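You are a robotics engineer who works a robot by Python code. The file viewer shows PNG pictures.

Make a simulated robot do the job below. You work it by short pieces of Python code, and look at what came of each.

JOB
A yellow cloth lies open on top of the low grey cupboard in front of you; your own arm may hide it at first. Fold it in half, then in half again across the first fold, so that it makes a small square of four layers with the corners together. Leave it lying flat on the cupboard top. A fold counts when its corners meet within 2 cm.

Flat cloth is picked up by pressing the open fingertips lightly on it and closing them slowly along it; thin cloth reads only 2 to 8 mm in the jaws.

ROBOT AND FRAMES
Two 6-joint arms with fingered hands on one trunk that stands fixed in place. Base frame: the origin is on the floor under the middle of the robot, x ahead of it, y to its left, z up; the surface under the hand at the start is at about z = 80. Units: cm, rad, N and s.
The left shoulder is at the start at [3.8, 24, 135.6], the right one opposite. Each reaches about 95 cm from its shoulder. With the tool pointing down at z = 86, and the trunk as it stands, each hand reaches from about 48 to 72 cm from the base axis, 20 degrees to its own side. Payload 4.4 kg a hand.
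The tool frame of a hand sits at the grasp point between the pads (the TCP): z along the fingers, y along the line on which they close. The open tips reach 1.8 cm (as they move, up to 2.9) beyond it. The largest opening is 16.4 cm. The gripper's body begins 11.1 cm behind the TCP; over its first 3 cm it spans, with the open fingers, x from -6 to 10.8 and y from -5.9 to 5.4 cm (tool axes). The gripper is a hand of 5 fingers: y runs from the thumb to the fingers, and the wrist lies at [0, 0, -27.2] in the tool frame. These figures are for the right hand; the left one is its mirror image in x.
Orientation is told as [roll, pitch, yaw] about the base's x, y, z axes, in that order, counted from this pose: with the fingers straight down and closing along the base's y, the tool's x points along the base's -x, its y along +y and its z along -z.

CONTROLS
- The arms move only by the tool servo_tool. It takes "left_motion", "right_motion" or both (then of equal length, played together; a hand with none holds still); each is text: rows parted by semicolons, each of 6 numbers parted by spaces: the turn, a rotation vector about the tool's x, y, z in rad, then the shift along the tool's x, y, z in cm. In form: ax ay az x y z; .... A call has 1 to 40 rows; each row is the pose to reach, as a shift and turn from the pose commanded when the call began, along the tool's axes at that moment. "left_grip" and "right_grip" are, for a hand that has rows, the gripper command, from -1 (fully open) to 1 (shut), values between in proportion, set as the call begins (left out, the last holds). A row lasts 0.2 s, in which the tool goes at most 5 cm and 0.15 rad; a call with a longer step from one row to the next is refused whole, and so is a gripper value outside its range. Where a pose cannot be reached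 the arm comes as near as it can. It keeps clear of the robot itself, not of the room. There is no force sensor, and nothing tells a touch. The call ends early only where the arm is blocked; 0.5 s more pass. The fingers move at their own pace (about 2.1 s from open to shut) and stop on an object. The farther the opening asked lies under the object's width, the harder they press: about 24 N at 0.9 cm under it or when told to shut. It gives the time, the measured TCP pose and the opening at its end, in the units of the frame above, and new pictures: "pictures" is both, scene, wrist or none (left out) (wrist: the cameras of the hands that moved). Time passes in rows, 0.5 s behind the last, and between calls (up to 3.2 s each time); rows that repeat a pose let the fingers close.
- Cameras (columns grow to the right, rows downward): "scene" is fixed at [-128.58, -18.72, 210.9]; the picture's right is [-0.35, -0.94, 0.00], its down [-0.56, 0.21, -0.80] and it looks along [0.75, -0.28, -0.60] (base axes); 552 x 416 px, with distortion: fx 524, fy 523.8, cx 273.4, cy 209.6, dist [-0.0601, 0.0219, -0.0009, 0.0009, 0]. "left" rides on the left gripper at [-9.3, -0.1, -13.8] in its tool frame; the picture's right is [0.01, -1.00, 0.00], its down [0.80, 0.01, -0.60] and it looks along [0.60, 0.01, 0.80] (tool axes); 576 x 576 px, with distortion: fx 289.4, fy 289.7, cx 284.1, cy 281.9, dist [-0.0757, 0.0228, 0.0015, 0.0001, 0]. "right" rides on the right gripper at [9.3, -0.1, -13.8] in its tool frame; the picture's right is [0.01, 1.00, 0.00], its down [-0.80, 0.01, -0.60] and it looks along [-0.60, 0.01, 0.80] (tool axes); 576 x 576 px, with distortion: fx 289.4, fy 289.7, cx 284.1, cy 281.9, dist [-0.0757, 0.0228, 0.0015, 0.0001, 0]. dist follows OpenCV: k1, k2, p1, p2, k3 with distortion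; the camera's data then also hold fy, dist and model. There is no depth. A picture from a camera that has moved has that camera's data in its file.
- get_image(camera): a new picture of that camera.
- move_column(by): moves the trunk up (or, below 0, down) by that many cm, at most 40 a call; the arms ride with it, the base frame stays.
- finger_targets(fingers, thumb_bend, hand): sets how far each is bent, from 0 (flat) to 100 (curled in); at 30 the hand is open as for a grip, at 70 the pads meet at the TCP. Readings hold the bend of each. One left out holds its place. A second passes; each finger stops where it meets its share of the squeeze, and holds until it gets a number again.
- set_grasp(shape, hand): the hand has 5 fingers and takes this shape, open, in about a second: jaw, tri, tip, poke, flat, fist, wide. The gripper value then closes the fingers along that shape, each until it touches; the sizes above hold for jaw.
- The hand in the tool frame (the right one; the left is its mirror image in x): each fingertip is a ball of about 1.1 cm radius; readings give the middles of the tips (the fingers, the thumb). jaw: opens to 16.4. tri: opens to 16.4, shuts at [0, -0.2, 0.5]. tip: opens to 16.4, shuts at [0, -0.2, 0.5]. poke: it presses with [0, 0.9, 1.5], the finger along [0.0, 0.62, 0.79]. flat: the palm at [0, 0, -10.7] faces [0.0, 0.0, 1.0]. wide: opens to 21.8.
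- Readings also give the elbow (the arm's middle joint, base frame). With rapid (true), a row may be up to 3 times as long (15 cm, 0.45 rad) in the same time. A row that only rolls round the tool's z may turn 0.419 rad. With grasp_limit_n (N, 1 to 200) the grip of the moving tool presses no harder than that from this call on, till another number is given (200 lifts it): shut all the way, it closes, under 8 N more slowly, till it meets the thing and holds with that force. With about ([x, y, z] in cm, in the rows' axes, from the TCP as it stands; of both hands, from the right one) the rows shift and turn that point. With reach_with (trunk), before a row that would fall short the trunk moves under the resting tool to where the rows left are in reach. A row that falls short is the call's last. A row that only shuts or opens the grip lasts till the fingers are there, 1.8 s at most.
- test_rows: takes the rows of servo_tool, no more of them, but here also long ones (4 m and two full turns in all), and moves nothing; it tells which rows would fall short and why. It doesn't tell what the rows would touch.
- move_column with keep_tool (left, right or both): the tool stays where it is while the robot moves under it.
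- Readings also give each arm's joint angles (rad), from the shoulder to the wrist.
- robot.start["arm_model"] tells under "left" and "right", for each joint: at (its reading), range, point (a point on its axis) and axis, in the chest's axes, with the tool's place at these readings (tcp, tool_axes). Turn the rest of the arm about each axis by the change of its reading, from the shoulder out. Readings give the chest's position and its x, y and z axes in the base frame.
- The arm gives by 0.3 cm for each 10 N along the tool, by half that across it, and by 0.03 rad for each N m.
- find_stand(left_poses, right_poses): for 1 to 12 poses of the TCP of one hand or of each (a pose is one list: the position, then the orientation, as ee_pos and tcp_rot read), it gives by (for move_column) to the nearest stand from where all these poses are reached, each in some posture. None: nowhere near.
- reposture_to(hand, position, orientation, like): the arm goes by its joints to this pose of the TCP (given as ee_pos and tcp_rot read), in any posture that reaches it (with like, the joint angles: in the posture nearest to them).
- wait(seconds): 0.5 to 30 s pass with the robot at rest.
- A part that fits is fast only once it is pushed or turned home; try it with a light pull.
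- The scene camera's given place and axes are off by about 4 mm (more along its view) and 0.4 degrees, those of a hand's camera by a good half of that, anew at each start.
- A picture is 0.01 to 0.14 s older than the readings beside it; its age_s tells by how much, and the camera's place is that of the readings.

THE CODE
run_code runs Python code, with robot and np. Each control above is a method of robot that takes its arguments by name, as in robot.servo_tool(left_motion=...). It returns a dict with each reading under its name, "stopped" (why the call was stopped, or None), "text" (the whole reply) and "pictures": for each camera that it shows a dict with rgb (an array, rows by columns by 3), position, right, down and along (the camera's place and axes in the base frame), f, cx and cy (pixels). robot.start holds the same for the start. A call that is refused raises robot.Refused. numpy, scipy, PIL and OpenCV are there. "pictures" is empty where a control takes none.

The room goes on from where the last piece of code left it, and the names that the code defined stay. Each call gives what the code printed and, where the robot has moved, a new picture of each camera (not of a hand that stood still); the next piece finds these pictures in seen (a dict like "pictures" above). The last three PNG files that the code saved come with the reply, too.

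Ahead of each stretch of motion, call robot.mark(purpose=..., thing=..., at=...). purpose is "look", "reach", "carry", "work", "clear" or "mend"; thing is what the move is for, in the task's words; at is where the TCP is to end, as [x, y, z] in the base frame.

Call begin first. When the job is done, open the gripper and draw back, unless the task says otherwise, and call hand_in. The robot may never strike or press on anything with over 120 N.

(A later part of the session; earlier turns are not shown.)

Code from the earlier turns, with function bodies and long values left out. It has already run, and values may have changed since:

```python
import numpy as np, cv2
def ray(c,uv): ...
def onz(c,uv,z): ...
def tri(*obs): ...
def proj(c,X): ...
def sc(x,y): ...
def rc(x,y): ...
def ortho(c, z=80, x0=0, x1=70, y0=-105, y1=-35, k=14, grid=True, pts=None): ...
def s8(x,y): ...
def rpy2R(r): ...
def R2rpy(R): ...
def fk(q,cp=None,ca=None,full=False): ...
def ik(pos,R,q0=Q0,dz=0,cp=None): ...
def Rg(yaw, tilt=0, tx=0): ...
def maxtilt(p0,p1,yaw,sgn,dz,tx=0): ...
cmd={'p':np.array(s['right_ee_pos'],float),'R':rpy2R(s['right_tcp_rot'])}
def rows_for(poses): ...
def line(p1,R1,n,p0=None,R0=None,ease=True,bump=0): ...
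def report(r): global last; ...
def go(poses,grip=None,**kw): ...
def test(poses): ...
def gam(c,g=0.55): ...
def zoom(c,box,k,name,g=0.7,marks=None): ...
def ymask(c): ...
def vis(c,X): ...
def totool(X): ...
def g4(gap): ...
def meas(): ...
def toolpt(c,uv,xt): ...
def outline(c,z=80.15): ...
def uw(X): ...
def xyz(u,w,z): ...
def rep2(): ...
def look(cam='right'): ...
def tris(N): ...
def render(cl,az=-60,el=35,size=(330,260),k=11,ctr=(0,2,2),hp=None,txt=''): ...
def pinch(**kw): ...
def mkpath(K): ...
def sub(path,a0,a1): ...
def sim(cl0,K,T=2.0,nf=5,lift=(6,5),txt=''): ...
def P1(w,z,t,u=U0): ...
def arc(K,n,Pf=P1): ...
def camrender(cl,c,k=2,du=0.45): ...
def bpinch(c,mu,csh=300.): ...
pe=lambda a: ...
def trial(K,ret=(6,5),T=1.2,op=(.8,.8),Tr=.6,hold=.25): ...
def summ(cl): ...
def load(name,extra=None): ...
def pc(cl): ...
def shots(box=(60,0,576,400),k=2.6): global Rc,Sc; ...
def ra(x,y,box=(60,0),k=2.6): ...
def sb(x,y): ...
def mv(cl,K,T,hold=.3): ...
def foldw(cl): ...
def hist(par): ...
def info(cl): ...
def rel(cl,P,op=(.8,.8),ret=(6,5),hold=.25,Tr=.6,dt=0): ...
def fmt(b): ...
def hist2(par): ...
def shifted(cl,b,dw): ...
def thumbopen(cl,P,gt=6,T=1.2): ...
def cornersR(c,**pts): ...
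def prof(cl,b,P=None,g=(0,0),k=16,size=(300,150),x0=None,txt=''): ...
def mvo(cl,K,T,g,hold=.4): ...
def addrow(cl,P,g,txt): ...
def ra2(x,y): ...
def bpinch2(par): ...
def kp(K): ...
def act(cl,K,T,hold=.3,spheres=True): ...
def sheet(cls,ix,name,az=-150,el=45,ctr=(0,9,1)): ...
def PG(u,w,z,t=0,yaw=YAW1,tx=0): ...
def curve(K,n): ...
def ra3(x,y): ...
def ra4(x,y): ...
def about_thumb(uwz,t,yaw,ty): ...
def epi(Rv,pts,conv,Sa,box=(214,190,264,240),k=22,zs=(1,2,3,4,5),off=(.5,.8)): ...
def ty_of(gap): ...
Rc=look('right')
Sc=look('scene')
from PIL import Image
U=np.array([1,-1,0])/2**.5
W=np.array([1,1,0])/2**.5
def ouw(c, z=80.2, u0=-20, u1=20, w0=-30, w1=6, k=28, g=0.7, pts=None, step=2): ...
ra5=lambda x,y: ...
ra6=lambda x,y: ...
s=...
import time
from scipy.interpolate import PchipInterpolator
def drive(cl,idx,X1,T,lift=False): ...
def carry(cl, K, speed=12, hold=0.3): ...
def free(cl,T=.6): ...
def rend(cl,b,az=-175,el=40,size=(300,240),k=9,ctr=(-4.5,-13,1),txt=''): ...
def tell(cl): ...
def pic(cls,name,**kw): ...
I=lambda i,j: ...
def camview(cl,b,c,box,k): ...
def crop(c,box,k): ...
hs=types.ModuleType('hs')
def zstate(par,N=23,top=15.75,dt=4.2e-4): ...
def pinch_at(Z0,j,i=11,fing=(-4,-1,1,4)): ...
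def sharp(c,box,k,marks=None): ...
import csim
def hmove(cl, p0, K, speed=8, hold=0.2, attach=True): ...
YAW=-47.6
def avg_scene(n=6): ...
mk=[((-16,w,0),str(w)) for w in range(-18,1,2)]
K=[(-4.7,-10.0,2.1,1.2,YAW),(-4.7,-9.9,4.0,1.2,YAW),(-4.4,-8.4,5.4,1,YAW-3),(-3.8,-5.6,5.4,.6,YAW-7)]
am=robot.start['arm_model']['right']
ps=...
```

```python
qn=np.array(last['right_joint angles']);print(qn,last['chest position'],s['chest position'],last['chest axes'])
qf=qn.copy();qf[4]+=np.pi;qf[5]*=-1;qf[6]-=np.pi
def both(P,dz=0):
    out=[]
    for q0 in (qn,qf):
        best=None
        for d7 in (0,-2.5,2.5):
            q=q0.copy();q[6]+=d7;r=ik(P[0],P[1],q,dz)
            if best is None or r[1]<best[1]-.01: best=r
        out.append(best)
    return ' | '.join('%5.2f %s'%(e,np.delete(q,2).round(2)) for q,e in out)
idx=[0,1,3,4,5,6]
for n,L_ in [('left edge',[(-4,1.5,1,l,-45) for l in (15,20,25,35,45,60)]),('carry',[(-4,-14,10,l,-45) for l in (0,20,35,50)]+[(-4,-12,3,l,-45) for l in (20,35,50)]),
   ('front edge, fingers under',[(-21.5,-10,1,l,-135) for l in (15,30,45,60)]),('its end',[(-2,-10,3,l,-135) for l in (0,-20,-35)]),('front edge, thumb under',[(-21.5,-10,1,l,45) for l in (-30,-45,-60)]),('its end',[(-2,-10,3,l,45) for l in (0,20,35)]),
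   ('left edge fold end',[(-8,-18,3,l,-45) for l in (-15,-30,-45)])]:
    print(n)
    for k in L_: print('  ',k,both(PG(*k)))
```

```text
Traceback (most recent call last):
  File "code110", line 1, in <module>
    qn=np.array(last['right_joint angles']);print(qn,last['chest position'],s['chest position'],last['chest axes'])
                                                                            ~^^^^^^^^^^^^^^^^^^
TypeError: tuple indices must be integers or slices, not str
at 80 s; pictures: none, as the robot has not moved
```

```python
s=robot.start;idx=[0,1,3,4,5,6]
qn=np.array(last['right_joint angles']);print(qn,last['chest position'],s['chest position'],fk(qn)[0],meas()[0])
qf=qn.copy();qf[4]+=np.pi;qf[5]*=-1;qf[6]-=np.pi
def both(P,dz=0):
    out=[]
    for q0 in (qn,qf):
        best=None
        for d7 in (0,-2.5,2.5):
            q=q0.copy();q[6]+=d7;r=ik(P[0],P[1],q,dz)
            if best is None or r[1]<best[1]-.01: best=r
        out.append(best)
    return ' | '.join('%5.2f %s'%(e,np.delete(q,2).round(2)) for q,e in out)
for n,L_ in [('left edge',[(-4,1.5,1,l,-45) for l in (15,20,25,35,45,60)]),('carry',[(-4,-14,10,l,-45) for l in (0,20,35,50)]+[(-4,-12,3,l,-45) for l in (20,35,50)]),
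   ('front edge, fingers under',[(-21.5,-10,1,l,-135) for l in (15,30,45,60)]),('its end',[(-2,-10,3,l,-135) for l in (0,-20,-35)]),('front edge, thumb under',[(-21.5,-10,1,l,45) for l in (-30,-45,-60)]),('its end',[(-2,-10,3,l,45) for l in (0,20,35)]),
   ('left edge fold end',[(-8,-18,3,l,-45) for l in (-15,-30,-45)])]:
    print(n)
    for k in L_: print('  ',k,both(PG(*k)))
```

```text
[ 0.09  0.96  0.    1.4  -2.2   1.55  2.4 ] [0.99, -0.4, 134.73] [0.98, -0.39, 134.75] [ 40.01 -59.95  85.62] [ 40.47 -60.12  85.13]
left edge
   (-4, 1.5, 1, 15, -45)  0.00 [ 0.39  0.62  1.13 -2.76  1.73  2.2 ] |  0.00 [ 0.39  0.62  1.13  0.38 -1.73 -0.94]
   (-4, 1.5, 1, 20, -45)  0.22 [ 0.43  0.58  1.08 -2.86  1.77  2.19] |  0.00 [ 0.43  0.58  1.07  0.27 -1.77 -0.95]
   (-4, 1.5, 1, 25, -45)  2.50 [ 0.44  0.59  1.07 -2.86  1.8   2.18] |  0.00 [ 0.48  0.54  1.    0.15 -1.79 -0.96]
   (-4, 1.5, 1, 35, -45)  7.08 [ 0.44  0.6   1.06 -2.86  1.85  2.18] |  0.00 [ 0.59  0.46  0.8  -0.06 -1.79 -0.97]
   (-4, 1.5, 1, 45, -45) 11.69 [ 0.44  0.62  1.07 -2.86  1.91  2.19] |  0.00 [ 0.77  0.39  0.4  -0.25 -1.69 -0.91]
   (-4, 1.5, 1, 60, -45) 18.58 [ 0.42  0.64  1.11 -2.86  2.01  2.22] |  3.26 [ 0.85  0.32  0.18 -0.46 -1.67 -0.83]
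carry
   (-4, -14, 10, 0, -45)  0.00 [-0.08  1.22  1.42 -1.9   1.44  2.19] |  0.00 [-0.08  1.22  1.42  1.24 -1.44 -0.96]
   (-4, -14, 10, 20, -45)  0.00 [ 0.12  1.    1.42 -2.43  1.82  2.23] |  0.00 [ 0.12  1.    1.42  0.72 -1.82 -0.92]
   (-4, -14, 10, 35, -45)  0.00 [ 0.25  0.81  1.33 -2.86  2.    2.13] |  0.00 [ 0.25  0.81  1.33  0.28 -2.   -1.02]
   (-4, -14, 10, 50, -45)  7.06 [ 0.21  0.84  1.35 -2.86  2.01  2.12] |  1.21 [ 0.37  0.65  1.1  -0.15 -2.01 -1.13]
   (-4, -12, 3, 20, -45)  0.00 [ 0.18  0.83  1.27 -2.61  1.73  2.17] |  0.00 [ 0.18  0.83  1.27  0.54 -1.73 -0.97]
   (-4, -12, 3, 35, -45)  2.38 [ 0.25  0.74  1.2  -2.86  1.85  2.13] |  0.00 [ 0.3   0.68  1.13  0.15 -1.85 -1.03]
   (-4, -12, 3, 50, -45)  9.29 [ 0.23  0.77  1.25 -2.86  1.93  2.14] |  0.00 [ 0.43  0.55  0.88 -0.21 -1.86 -1.05]
front edge, fingers under
   (-21.5, -10, 1, 15, -135)  0.00 [-0.24  0.96  1.66 -2.    1.58 -2.37] |  0.00 [-0.23  0.96  1.66  1.14 -1.58  0.77]
   (-21.5, -10, 1, 30, -135)  0.00 [-0.04  0.89  1.34 -1.94  1.82 -2.54] |  0.00 [-0.04  0.89  1.34  1.2  -1.82  0.6 ]
   (-21.5, -10, 1, 45, -135)  0.51 [ 0.19  0.81  0.9  -2.02  2.01 -2.76] |  0.51 [ 0.19  0.81  0.9   1.12 -2.01  0.38]
   (-21.5, -10, 1, 60, -135)  3.24 [ 0.62  0.74  0.03 -2.39  1.98  3.  ] |  1.78 [ 0.59  0.73  0.1   0.78 -2.01 -0.01]
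its end
   (-2, -10, 3, 0, -135)  0.00 [ 0.11  0.97  1.21 -2.16  1.46 -2.63] |  0.00 [ 0.11  0.97  1.2   0.98 -1.46  0.51]
   (-2, -10, 3, -20, -135)  0.00 [-0.16  0.99  1.58 -2.4   1.16 -2.33] |  0.00 [-0.16  0.99  1.58  0.74 -1.16  0.81]
   (-2, -10, 3, -35, -135)  0.00 [-0.29  0.91  1.72 -2.77  1.   -2.12] |  0.00 [-0.29  0.91  1.72  0.37 -1.    1.02]
front edge, thumb under
   (-21.5, -10, 1, -30, 45)  0.00 [-0.04  0.89  1.34 -1.94  1.82  0.6 ] |  0.00 [-0.04  0.89  1.34  1.2  -1.82 -2.54]
   (-21.5, -10, 1, -45, 45)  0.52 [ 0.19  0.81  0.9  -2.02  2.01  0.38] |  0.51 [ 0.19  0.81  0.9   1.12 -2.01 -2.76]
   (-21.5, -10, 1, -60, 45)  1.76 [ 0.59  0.73  0.1  -2.36  2.01 -0.01] |  3.25 [ 0.62  0.74  0.03  0.75 -1.98  3.  ]
its end
   (-2, -10, 3, 0, 45)  0.00 [ 0.11  0.97  1.21 -2.16  1.46  0.51] |  0.00 [ 0.11  0.97  1.2   0.98 -1.46 -2.63]
   (-2, -10, 3, 20, 45)  0.00 [-0.16  0.99  1.58 -2.4   1.16  0.81] |  0.00 [-0.16  0.99  1.58  0.74 -1.16 -2.33]
   (-2, -10, 3, 35, 45)  0.00 [-0.29  0.91  1.72 -2.77  1.    1.02] |  0.00 [-0.29  0.91  1.72  0.37 -1.   -2.12]
left edge fold end
   (-8, -18, 3, -15, -45)  0.00 [-0.33  1.21  1.31 -1.55  1.08  1.87] |  0.00 [-0.33  1.21  1.31  1.6  -1.08 -1.28]
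   (-8, -18, 3, -30, -45)  0.00 [-0.34  1.17  1.1  -1.17  1.08  1.49] |  0.00 [-0.33  1.17  1.1   1.97 -1.08 -1.65]
   (-8, -18, 3, -45, -45)  0.00 [-0.21  1.08  0.75 -0.94  1.3   1.15] |  0.00 [-0.2   1.08  0.75  2.2  -1.3  -2.  ]
at 80 s; pictures: none, as the robot has not moved
```

```python
def about_finger(w,z,lean,gf,u=-4.5):
    return np.array([u,w,z])-csim.HR(lean)@np.array([0,1.15+gf,.62])
def fmove(cl,K,speed=8,hold=.2,attach=None,u=-4.5):
    # K rows: fingertip centre w,z, lean, half gap
    cl=cl.take(range(cl.B));K=np.array(K,float);d=np.r_[0,np.cumsum(np.linalg.norm(np.diff(K[:,:2],axis=0),axis=1)+.06*abs(np.diff(K[:,2]))+1.5*abs(np.diff(K[:,3]))+1e-3)]
    f=PchipInterpolator(d/d[-1],K)
    def path(a):
        k=f(.5*a+.5*a*a*(3-2*a));return about_finger(k[0],k[1],k[2],k[3],u),float(k[2]),k[3],k[3]
    if attach is False: cl.ai=None
    elif attach is not None: cl.attach(attach,np.tile(path(0)[0],(cl.B,1)),np.tile(csim.HR(path(0)[1]),(cl.B,1,1)))
    hs.run(cl,[path]*cl.B,d[-1]/speed);hs.run(cl,[lambda a:path(1)]*cl.B,hold);return cl
def side(cls,name,w0=-20,w1=6,k=11,hand=None):
    rows=[]
    for cl in cls:
        r=[]
        for b in range(cl.B):
            im=np.full((int(18*k),int((w1-w0)*k),3),255,np.uint8);P=lambda X:np.c_[(w1-X[:,1])*k,(14-X[:,2])*k].astype(np.int32)
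            cv2.rectangle(im,(int(w1*k),14*k+2),(im.shape[1],im.shape[0]),(200,200,200),-1);N=cl.N
            for i,c in ((0,(255,0,0)),(N//4,(0,170,0)),(N//2,(0,0,0))): cv2.polylines(im,[P(cl.x[i*N:i*N+N,:,b])],False,c,1,cv2.LINE_AA)
            r.append(im)
        rows.append(np.hstack(r))
    Image.fromarray(np.vstack(rows)).save(name)
par=[(1.8,.3,250,1.5,.15),(1.8,.25,250,2.5,.3),(2.0,.3,180,1.5,.25),(1.6,.35,250,1.5,.25)]
t0=time.time();E0=zstate(par,top=15.3);E0.x[:,1]+=3.8;E0.edge=0.;E0=free(E0,.5)
E1=fmove(E0,[(4.5,-3.1,40,3),(1.6,-3.0,40,3),(1.5,-1.2,40,2.6),(1.0,.7,40,1.2),(.9,.9,40,.05)])
pin=np.array([I(11,21),I(11,20),I(10,20),I(12,20)]);print(E1.x[[I(11,j) for j in (22,21,20,19)],1:,0].round(1))
E2=fmove(E1,[(.9,.9,40,.05),(-.8,4.5,35,.05),(-5,8,30,.05),(-10,8.5,25,.05)],attach=pin);tell(E2)
E3=fmove(E2,[(-10,8.5,25,.05),(-8.6,6.5,25,.05),(-7.0,2.0,25,.05)]);tell(E3)
side([E0,E1,E2,E3],'a.png');pic([E1,E2,E3],'c.png',ctr=(-4.5,-9,2));print(time.time()-t0)
```

```text
[[ 1.1 -3.2]
 [ 0.8 -2.3]
 [ 0.5 -1.3]
 [-0.1 -0.5]]
 c1.8 sh250 cc1.5 A [-15.3  -6.   -0. ] D [-8.9 -3.5  0.1] fold [-15.4 -12.2   1. ] h 2.3 | mid AB [-6.1 -0. ] DC [-8.5  4.8] zmax 6.5
 c1.8 sh250 cc2.5 A [-15.3  -6.2  -0. ] D [-9.1 -3.1  0.6] fold [-15.4 -12.4   1. ] h 2.6 | mid AB [-6.3 -0. ] DC [-8.6  4.7] zmax 6.6
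 c2.0 sh180 cc1.5 A [-15.3  -6.4  -0. ] D [-12.5 -16.4   4.5] fold [-12.5 -16.4   4.5] h 4.5 | mid AB [-6.4 -0. ] DC [-10.3   7.4] zmax 9.1
 c1.6 sh250 cc1.5 A [-15.3  -6.1  -0. ] D [-8.9 -3.5 -0. ] fold [-15.4 -12.1   1. ] h 2.4 | mid AB [-6.1 -0. ] DC [-8.5  4.8] zmax 6.5
 c1.8 sh250 cc1.5 A [-15.3  -6.1  -0. ] D [-10.6   0.3  -0.5] fold [-15.3 -12.3   1. ] h 1.6 | mid AB [-6.  -0.2] DC [-6.1 -0. ] zmax 2.1
 c1.8 sh250 cc2.5 A [-15.3  -6.2  -0. ] D [-10.4   0.4  -0.6] fold [-15.3 -12.2   1.1] h 1.5 | mid AB [-6.2 -0.1] DC [-5.9 -0.2] zmax 2.1
 c2.0 sh180 cc1.5 A [-15.3  -6.4  -0. ] D [-13.9 -11.9   4.2] fold [-15.4 -12.4   1.2] h 4.2 | mid AB [-6.4 -0. ] DC [-7.3  0.9] zmax 4.2
 c1.6 sh250 cc1.5 A [-15.3  -6.1  -0. ] D [-10.3   0.4  -0.8] fold [-15.4 -12.    1.1] h 1.3 | mid AB [-6.  -0.2] DC [-6.1 -0. ] zmax 2.1
69.09189105033875
at 80 s; pictures: a.png, c.png
```

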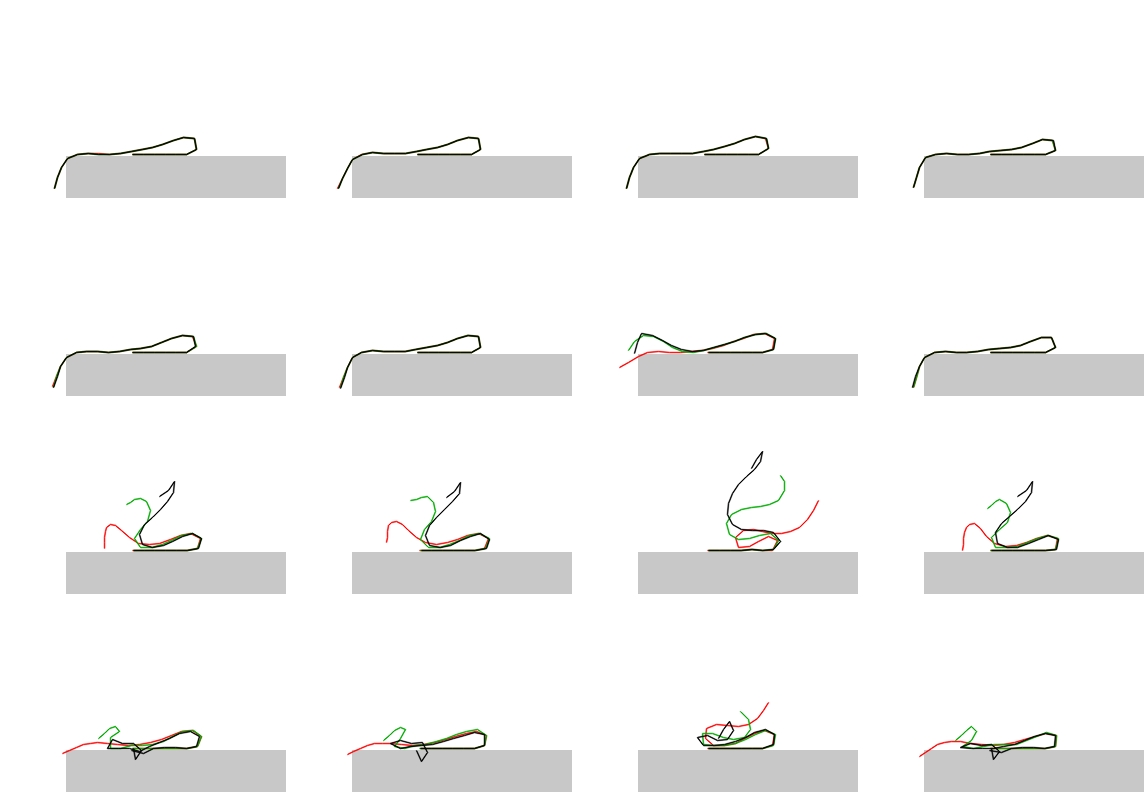

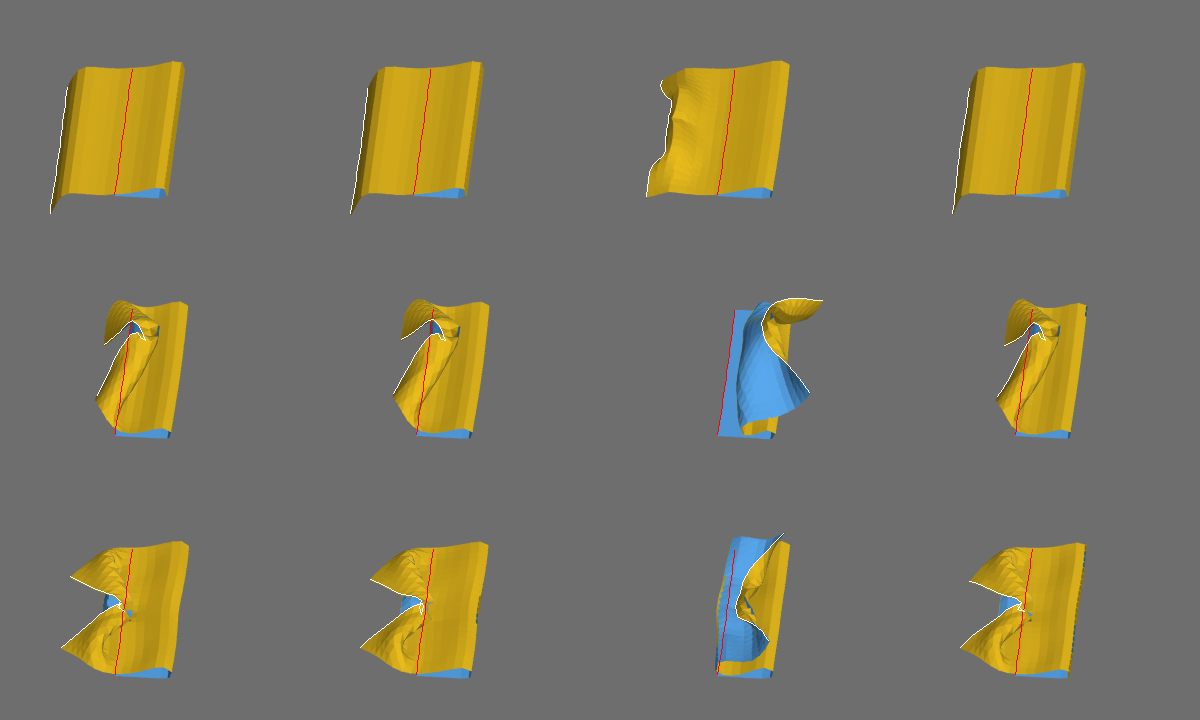

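```python
t0=time.time();E0=zstate(par,top=15.3);E0.x[:,1]+=2.9;E0.edge=0.;E0=free(E0,.5)
E1=fmove(E0,[(4.0,-3.0,40,3),(1.3,-3.0,40,3),(1.3,-1.2,40,2.6),(.7,.7,40,1.2),(.3,.9,40,.05)])
print(E0.x[I(11,22),1:].round(1).T,E1.x[[I(11,j) for j in (22,21,20,19)],1:].round(1).transpose(2,0,1))
side([E0,E1],'a.png');print(time.time()-t0)
```

```text
[[ 1.1 -1.9]
 [ 1.3 -1.7]
 [ 1.3 -1.7]
 [ 1.3 -1.7]] [[[ 0.1  2.5]
  [-0.4  1.6]
  [-1.   0.8]
  [-1.7  0.2]]

 [[ 0.3  2.2]
  [-0.5  1.6]
  [-1.2  0.9]
  [-1.9  0.3]]

 [[ 0.3  2.3]
  [-0.4  1.7]
  [-1.1  1. ]
  [-1.9  0.4]]

 [[ 0.7  2.4]
  [-0.1  1.9]
  [-0.7  1.1]
  [-1.4  0.4]]]
27.010931968688965
at 80 s; pictures: a.png
```

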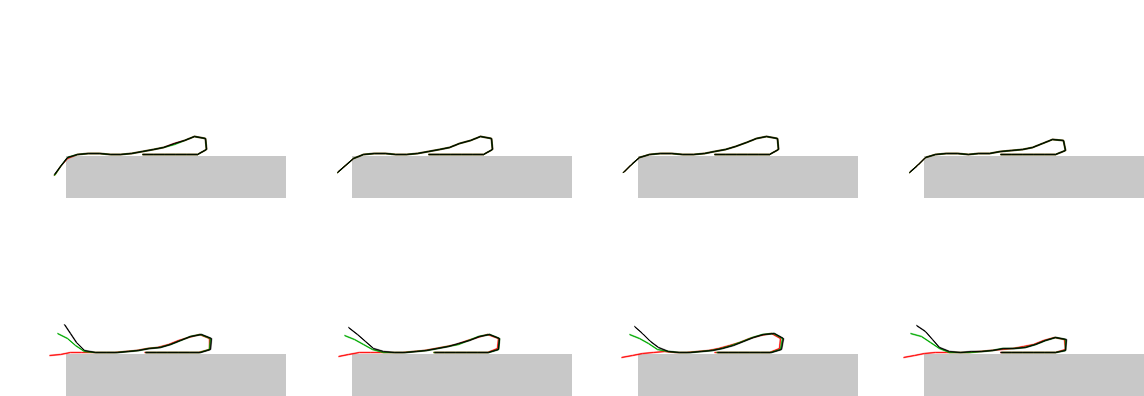

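```python
t0=time.time();pin=np.array([I(11,22),I(11,21),I(10,21),I(12,21)]);res={}
for ln in (40,):
    E2=fmove(E1,[(.3,.9,40,.05),(-1.3,5.5,ln,.05),(-5.5,10.3,ln,.05),(-10.5,12.7,ln,.05),(-14.2,12.6,ln,.05)],attach=pin,speed=14,hold=.15);tell(E2)
    E3=fmove(E2,[(-14.2,12.6,ln,.05),(-18.3,9,ln,.05)],speed=12,hold=.15);tell(E3)
    E4=fmove(E3,[(-18.3,9,ln,.05),(-14.5,8.6,ln,.05),(-10.3,6.2,ln-5,.05),(-7.6,1.9,ln-10,.05)],speed=12,hold=.15);tell(E4)
side([E2,E3,E4],'a.png',w0=-24,w1=3);pic([E2,E3,E4],'c.png',ctr=(-4.5,-12,4));print(time.time()-t0)
```

```text
c1.8 sh250 cc1.5 A [-15.4  -7.3  -0. ] D [-11.3 -10.7   9.4] fold [-15.2 -16.8   3.5] h 9.4 | mid AB [-7.2 -0. ] DC [-14.4  14.2] zmax 14.2
 c1.8 sh250 cc2.5 A [-15.4  -7.5  -0. ] D [-12.1 -10.9   9.7] fold [-15.2 -17.1   3.6] h 9.7 | mid AB [-7.4 -0. ] DC [-14.2  13.9] zmax 14.0
 c2.0 sh180 cc1.5 A [-15.3  -7.1  -0. ] D [-13.1 -11.4  10.1] fold [-15.1 -17.2   3.1] h 10.1 | mid AB [-7.1 -0. ] DC [-14.2  14. ] zmax 14.1
 c1.6 sh250 cc1.5 A [-15.4  -7.   -0. ] D [ -9.8 -10.2   9.5] fold [-15.2 -15.8   3.2] h 9.5 | mid AB [-7. -0.] DC [-13.8  14.1] zmax 14.3
 c1.8 sh250 cc1.5 A [-15.4  -7.3  -0. ] D [-12.4 -14.8   6.5] fold [-15.2 -20.1   1.8] h 6.5 | mid AB [-7.2 -0. ] DC [-18.5  10.6] zmax 10.6
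 c1.8 sh250 cc2.5 A [-15.4  -7.4  -0. ] D [-13.4 -15.4   6.8] fold [-15.2 -20.5   1.8] h 6.8 | mid AB [-7.3 -0. ] DC [-18.3  10.3] zmax 10.4
 c2.0 sh180 cc1.5 A [-15.3  -7.1  -0. ] D [-15.1 -17.7   8.5] fold [-15.2 -20.6   2.4] h 8.5 | mid AB [-7.1 -0. ] DC [-18.3  10.4] zmax 10.5
 c1.6 sh250 cc1.5 A [-15.4  -7.   -0. ] D [-11.3 -14.2   6.4] fold [-15.2 -19.4   2.5] h 6.4 | mid AB [-7. -0.] DC [-17.9  10.5] zmax 10.6
 c1.8 sh250 cc1.5 A [-15.4  -7.2  -0. ] D [-13.5  -7.5   0.2] fold [-15.3 -17.5   0.9] h 1.5 | mid AB [-7.2 -0. ] DC [-8.1  3.4] zmax 3.4
 c1.8 sh250 cc2.5 A [-15.4  -7.4  -0. ] D [-14.9  -7.    0.2] fold [-15.3 -17.5   1.2] h 1.7 | mid AB [-7.3 -0. ] DC [-7.9  3.2] zmax 3.2
 c2.0 sh180 cc1.5 A [-15.4  -7.1  -0. ] D [-14.9  -7.3   0.2] fold [-15.3 -17.5   1. ] h 1.8 | mid AB [-7.1 -0. ] DC [-7.8  3.3] zmax 3.3
 c1.6 sh250 cc1.5 A [-15.4  -7.   -0. ] D [-12.1  -7.5   0.2] fold [-15.3 -17.1   1. ] h 1.3 | mid AB [-7. -0.] DC [-7.5  3.5] zmax 3.5
39.64485025405884
at 80 s; pictures: a.png, c.png
```

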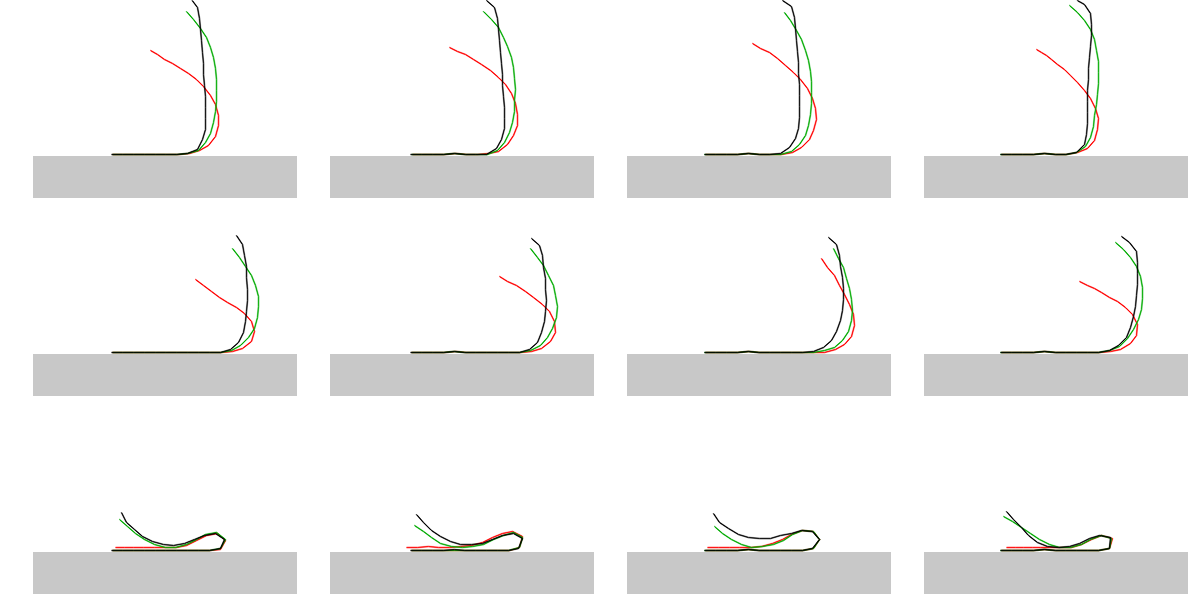

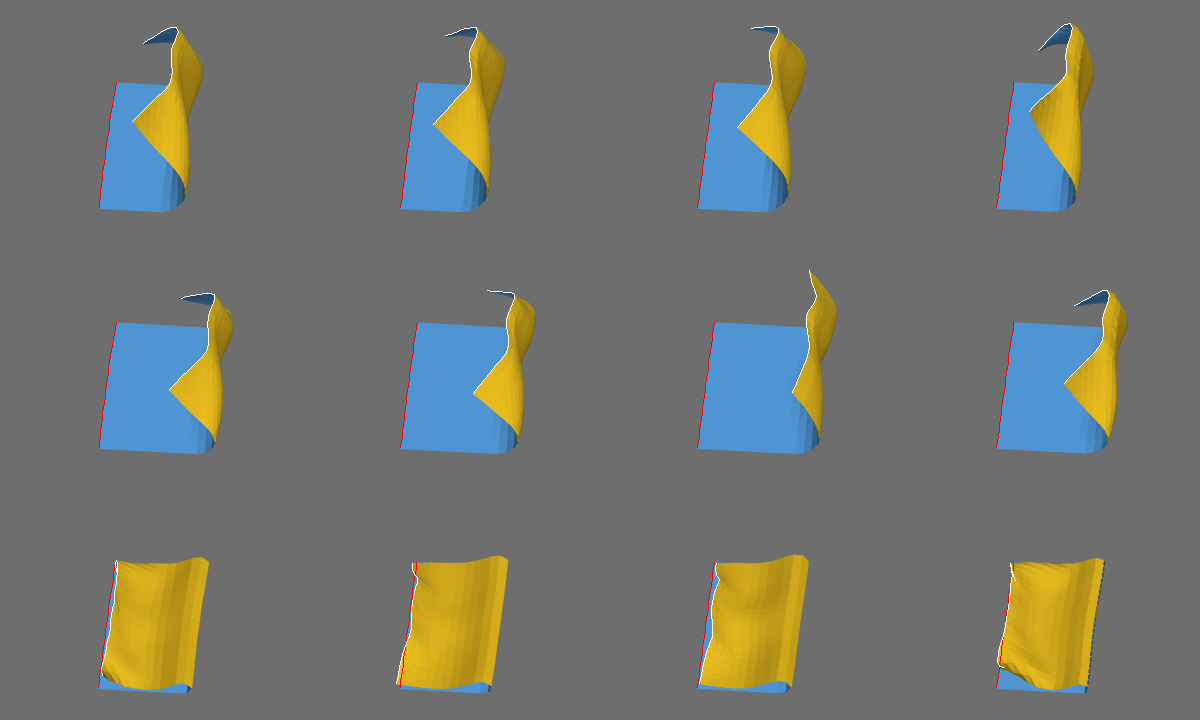

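```python
def PF(u,w,z,lean,yaw,gap):
    # pose from the centre of the row of fingertips
    R=Rg(yaw,-lean);return (xyz(u,w,z)-R@np.array([0,gap/2+1.1,.62]),R)
pa=PF(-3.7,-5.95,1.62,15,-54.3,4.6);pb=PF(-4.2,-2.1,1.62,15,-45,4.6)
print(uw(pa[0]),uw(pb[0]));test([pa,pb])
robot.mark(purpose='mend',thing='yellow cloth',at=pa[0].round(1).tolist())
up=lambda P,z:(P[0]+np.array([0,0,z]),P[1])
go(line(*up(pa,1.6),4)+[up(pa,.6),up(pa,.15),pa]);rep2()
shots((0,0,516,460),2.2)
```

```text
[-4.2  -9.03  3.1 ] [-4.2  -5.22  3.1 ]
every row is in reach
right fingertips at the last pose, as now bent (base frame): [[39.8, -54.3, 81.3], [41.8, -56.4, 81.4], [43.8, -58.4, 81.4], [45.9, -60.4, 81.4], [37.9, -62.2, 83.5]]
t 81.4 stopped None pos [ 37.84 -62.35  83.09] err [-0.03 -0.1  -0.01] rot err [-0.33 -0.33  0.1 ] gap 4.67 bend [59.0, 59.0]
 tips [[4.28, 3.36, 0.47], [1.38, 3.46, 0.57], [-1.43, 3.46, 0.49], [-4.31, 3.37, 0.59], [0.07, -3.7, 0.29]] q [0.182, 0.853, 0.0, 1.285, -2.489, 1.724, 2.346]
 tips world [[37.89, -57.05, 81.76], [39.64, -59.37, 81.65], [41.3, -61.64, 81.75], [42.89, -64.04, 81.69], [34.83, -64.42, 83.75]]
 tcp uw [-4.15 -9.13  3.09] tips uw [[-7.86, -5.35, 1.76], [-4.99, -5.75, 1.65], [-2.21, -6.18, 1.75], [0.61, -6.76, 1.69], [-4.82, -12.72, 3.75]]
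at 81 s; pictures: scene, right, a.png, b.png
```

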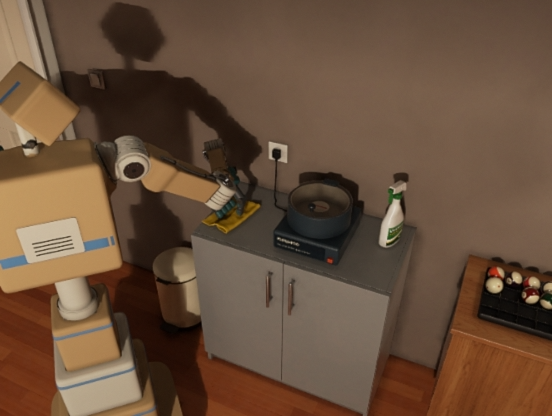

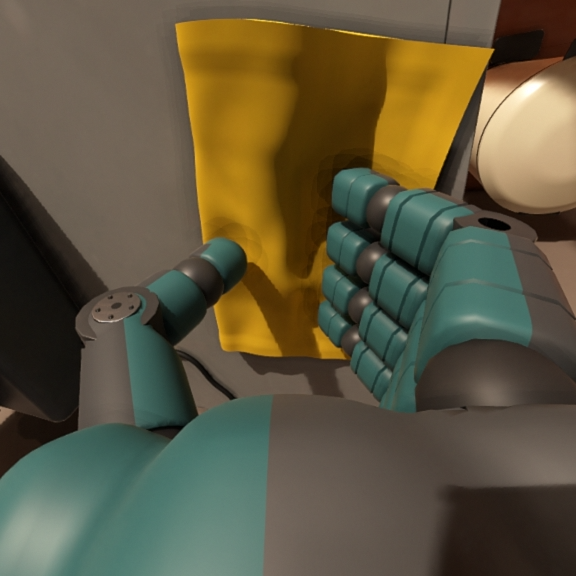

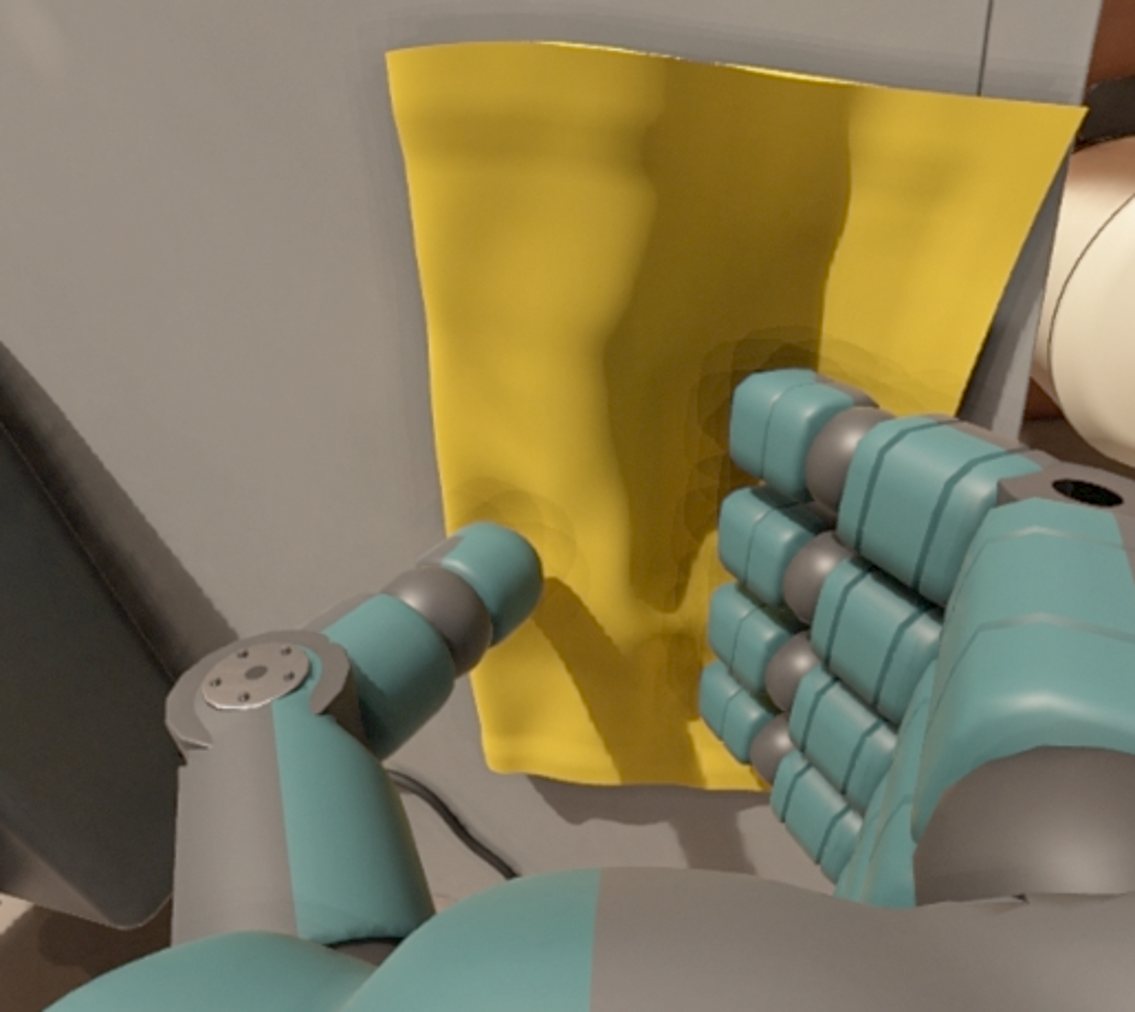

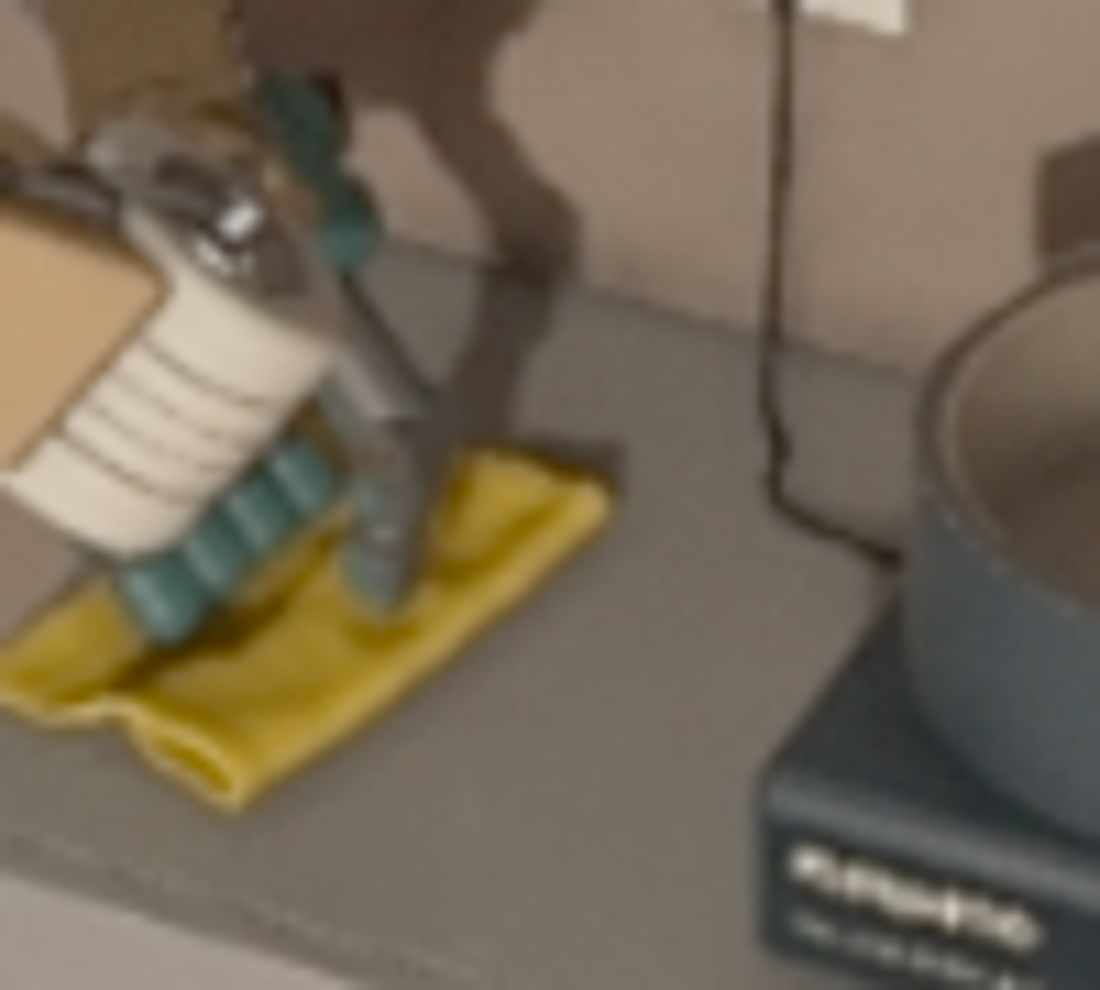

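```python
pb=PF(-4.25,-2.15,1.55,15,-45,4.6)
robot.mark(purpose='mend',thing='yellow cloth',at=pb[0].round(1).tolist())
go(line(*pb,6));rep2()
shots((0,0,516,460),2.2)
Image.fromarray(ouw(Rc,80.3,u0=-19,u1=11,w0=-20,w1=8,k=36)).save('c.png')
```

```text
t 83.1 stopped None pos [ 40.33 -59.83  83.03] err [-0.17 -0.27  0.  ] rot err [ 0.01 -0.21  0.09] gap 4.52 bend [59.0, 59.0]
 tips [[4.34, 3.39, 0.69], [1.34, 3.42, 0.69], [-1.46, 3.42, 0.64], [-4.34, 3.44, 0.76], [0.07, -3.7, 0.29]] q [0.223, 0.782, 0.0, 1.314, -2.585, 1.749, 2.222]
 tips world [[39.46, -54.58, 81.47], [41.6, -56.68, 81.47], [43.59, -58.65, 81.53], [45.61, -60.7, 81.42], [37.7, -62.36, 83.71]]
 tcp uw [-4.18 -5.59  3.03] tips uw [[-8.51, -2.49, 1.47], [-5.51, -2.46, 1.47], [-2.71, -2.45, 1.53], [0.17, -2.46, 1.42], [-4.25, -9.23, 3.71]]
at 83 s; pictures: scene, right, a.png, b.png, c.png
```

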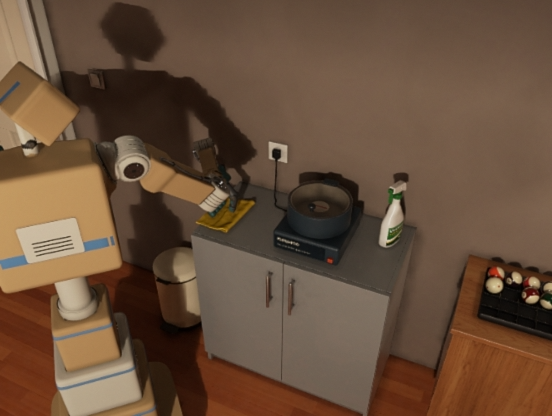

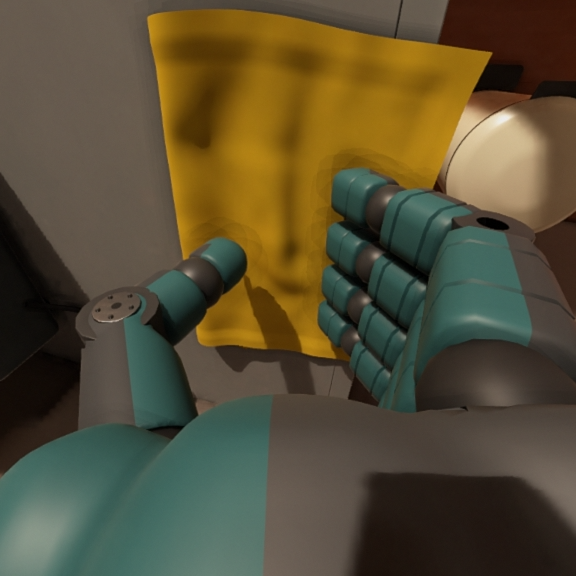

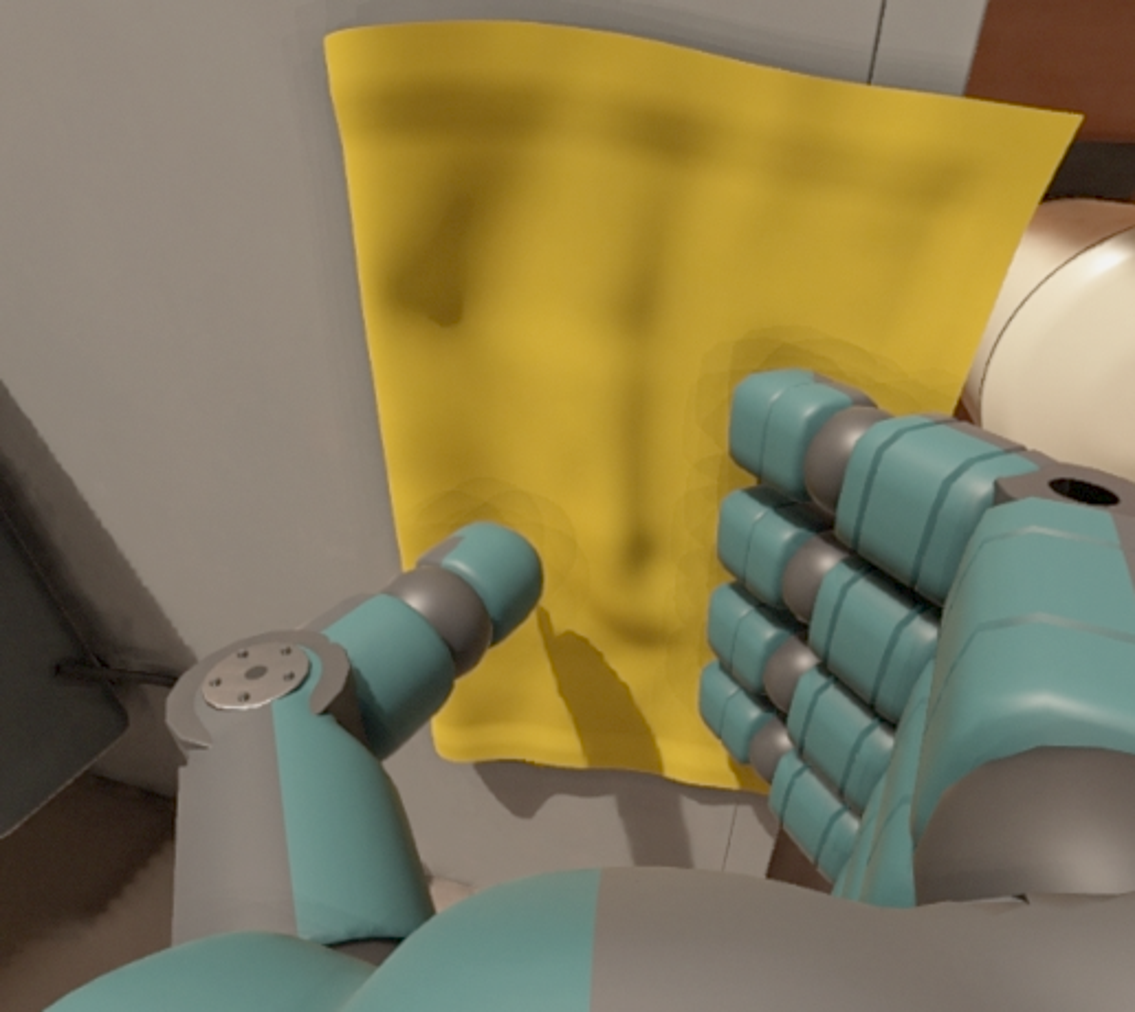

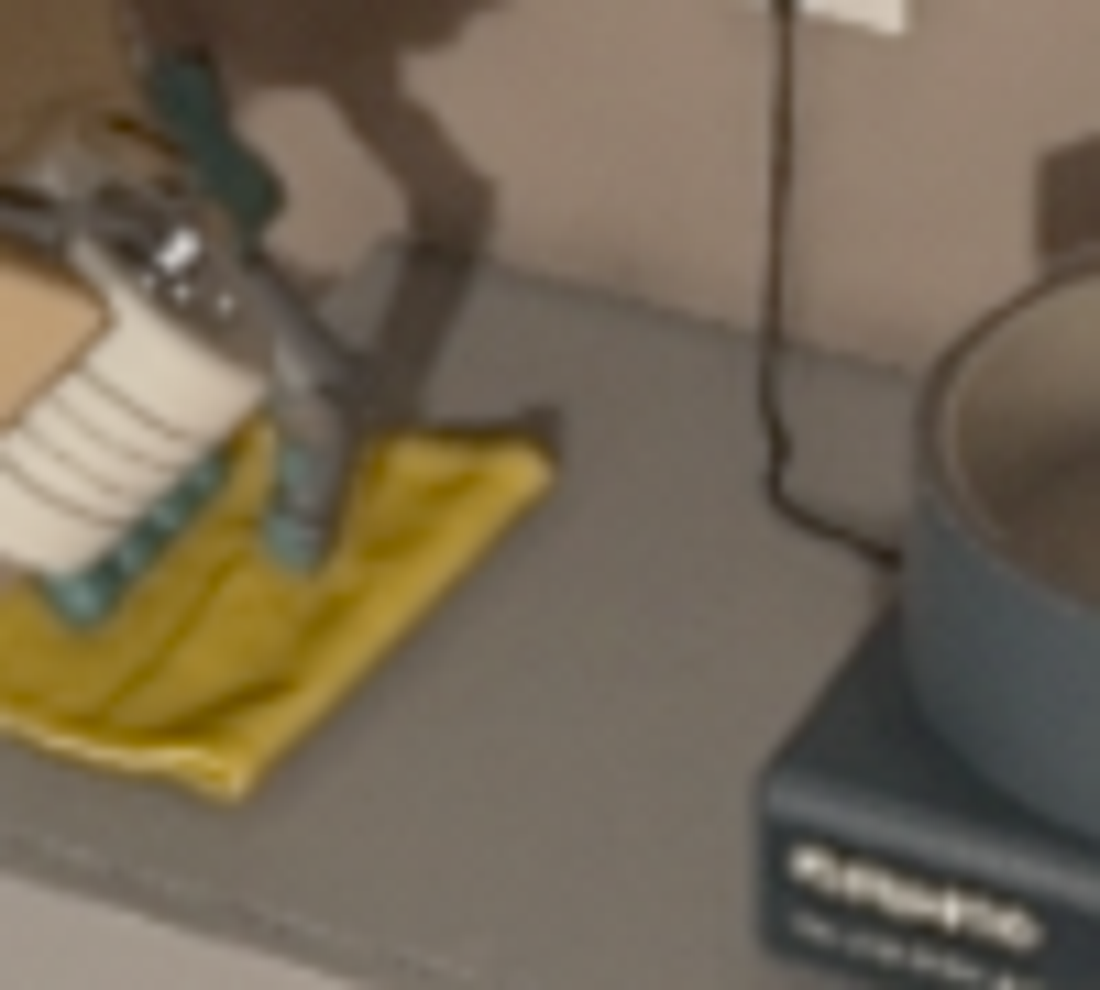

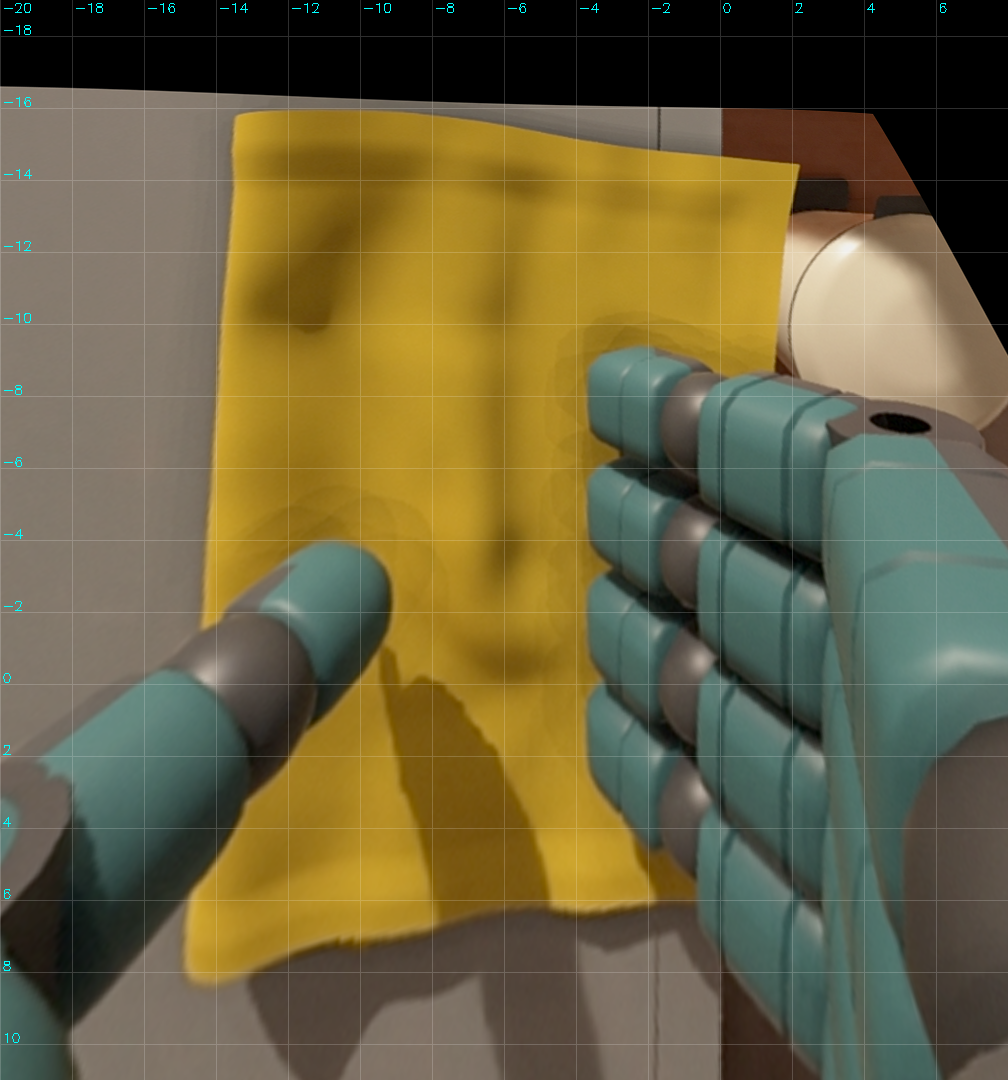

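```python
pc=PF(-4.25,-1.2,1.55,15,-43.3,4.6)
robot.mark(purpose='mend',thing='yellow cloth',at=pc[0].round(1).tolist())
go(line(*pc,2));rep2()
shots((0,0,516,460),2.2)
Image.fromarray(ouw(Rc,80.3,u0=-19,u1=11,w0=-20,w1=8,k=36)).save('c.png')
qn=np.array(last['right_joint angles'])
for A_,B_ in [(PG(-6,0,12,12,-45),PG(-5,6,10,30,-45)),(PG(-10,2,16,10,-45),PG(-10,6,16,25,-45))]:
    qa,ea=ik(*A_,qn);qb,eb=ik(*B_,qf);print(qa.round(2),ea,qb.round(2),eb)
    for a in np.linspace(0,1,9):
        p,R=fk(qa*(1-a)+qb*a);print('  ',uw(p).round(1),'z axis',np.round([R[:,2]@U,R[:,2]@W,R[2,2]],2))
```

```text
t 83.9 stopped None pos [ 41.32 -59.1   83.18] err [ 0.08 -0.15  0.15] rot err [ 0.07 -0.24 -0.22] gap 4.5 bend [59.0, 59.0]
 tips [[4.34, 3.39, 0.69], [1.34, 3.42, 0.69], [-1.46, 3.42, 0.64], [-4.34, 3.44, 0.76], [0.07, -3.7, 0.29]] q [0.243, 0.763, 0.0, 1.309, -2.613, 1.754, 2.19]
 tips world [[40.26, -53.88, 81.62], [42.47, -55.91, 81.62], [44.53, -57.81, 81.68], [46.63, -59.78, 81.56], [38.78, -61.72, 83.86]]
 tcp uw [-3.99 -4.37  3.18] tips uw [[-8.43, -1.43, 1.62], [-5.43, -1.29, 1.62], [-2.64, -1.19, 1.68], [0.24, -1.1, 1.56], [-3.94, -8.02, 3.86]]
[ 0.3   0.82  0.    1.5  -2.47  1.96  2.35] 0.0 [ 0.61  0.49  0.    1.04  0.03 -2.01 -0.97] 1.42
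   [-6.  0. 12.] z axis [ 0.   -0.21 -0.98]
   [-3.  17.2 12.7] z axis [ 0.08  0.38 -0.92]
   [ 0.7 30.5 22. ] z axis [ 0.2   0.81 -0.55]
   [ 7.5 34.4 34. ] z axis [ 0.43  0.9  -0.08]
   [16.3 29.1 40.8] z axis [0.74 0.64 0.2 ]
   [22.8 19.  37.7] z axis [0.97 0.2  0.11]
   [22.  10.  26.5] z axis [ 0.94 -0.2  -0.27]
   [12.   6.  14.3] z axis [ 0.58 -0.43 -0.69]
   [-4.   6.2  9. ] z axis [ 0.   -0.5  -0.87]
[ 0.24  0.89  0.    1.72 -2.31  2.01  2.51] 0.89 [ 0.39  0.65  0.    1.48  0.38 -2.01 -0.84] 8.33
   [-9.9  1.7 15.8] z axis [ 0.01 -0.15 -0.99]
   [-10.   18.7  17.8] z axis [-0.01  0.45 -0.89]
   [-8.8 31.  28.5] z axis [ 0.02  0.88 -0.47]
   [-2.7 34.3 41.6] z axis [0.23 0.97 0.03]
   [ 7.4 28.9 48.4] z axis [0.59 0.75 0.31]
   [16.4 19.5 44.2] z axis [0.91 0.37 0.18]
   [18.  11.3 31.3] z axis [ 0.96  0.04 -0.27]
   [ 9.4  6.9 17.5] z axis [ 0.64 -0.16 -0.75]
   [-6.   4.9 11.1] z axis [ 0.08 -0.27 -0.96]
at 84 s; pictures: scene, right, a.png, b.png, c.png
```

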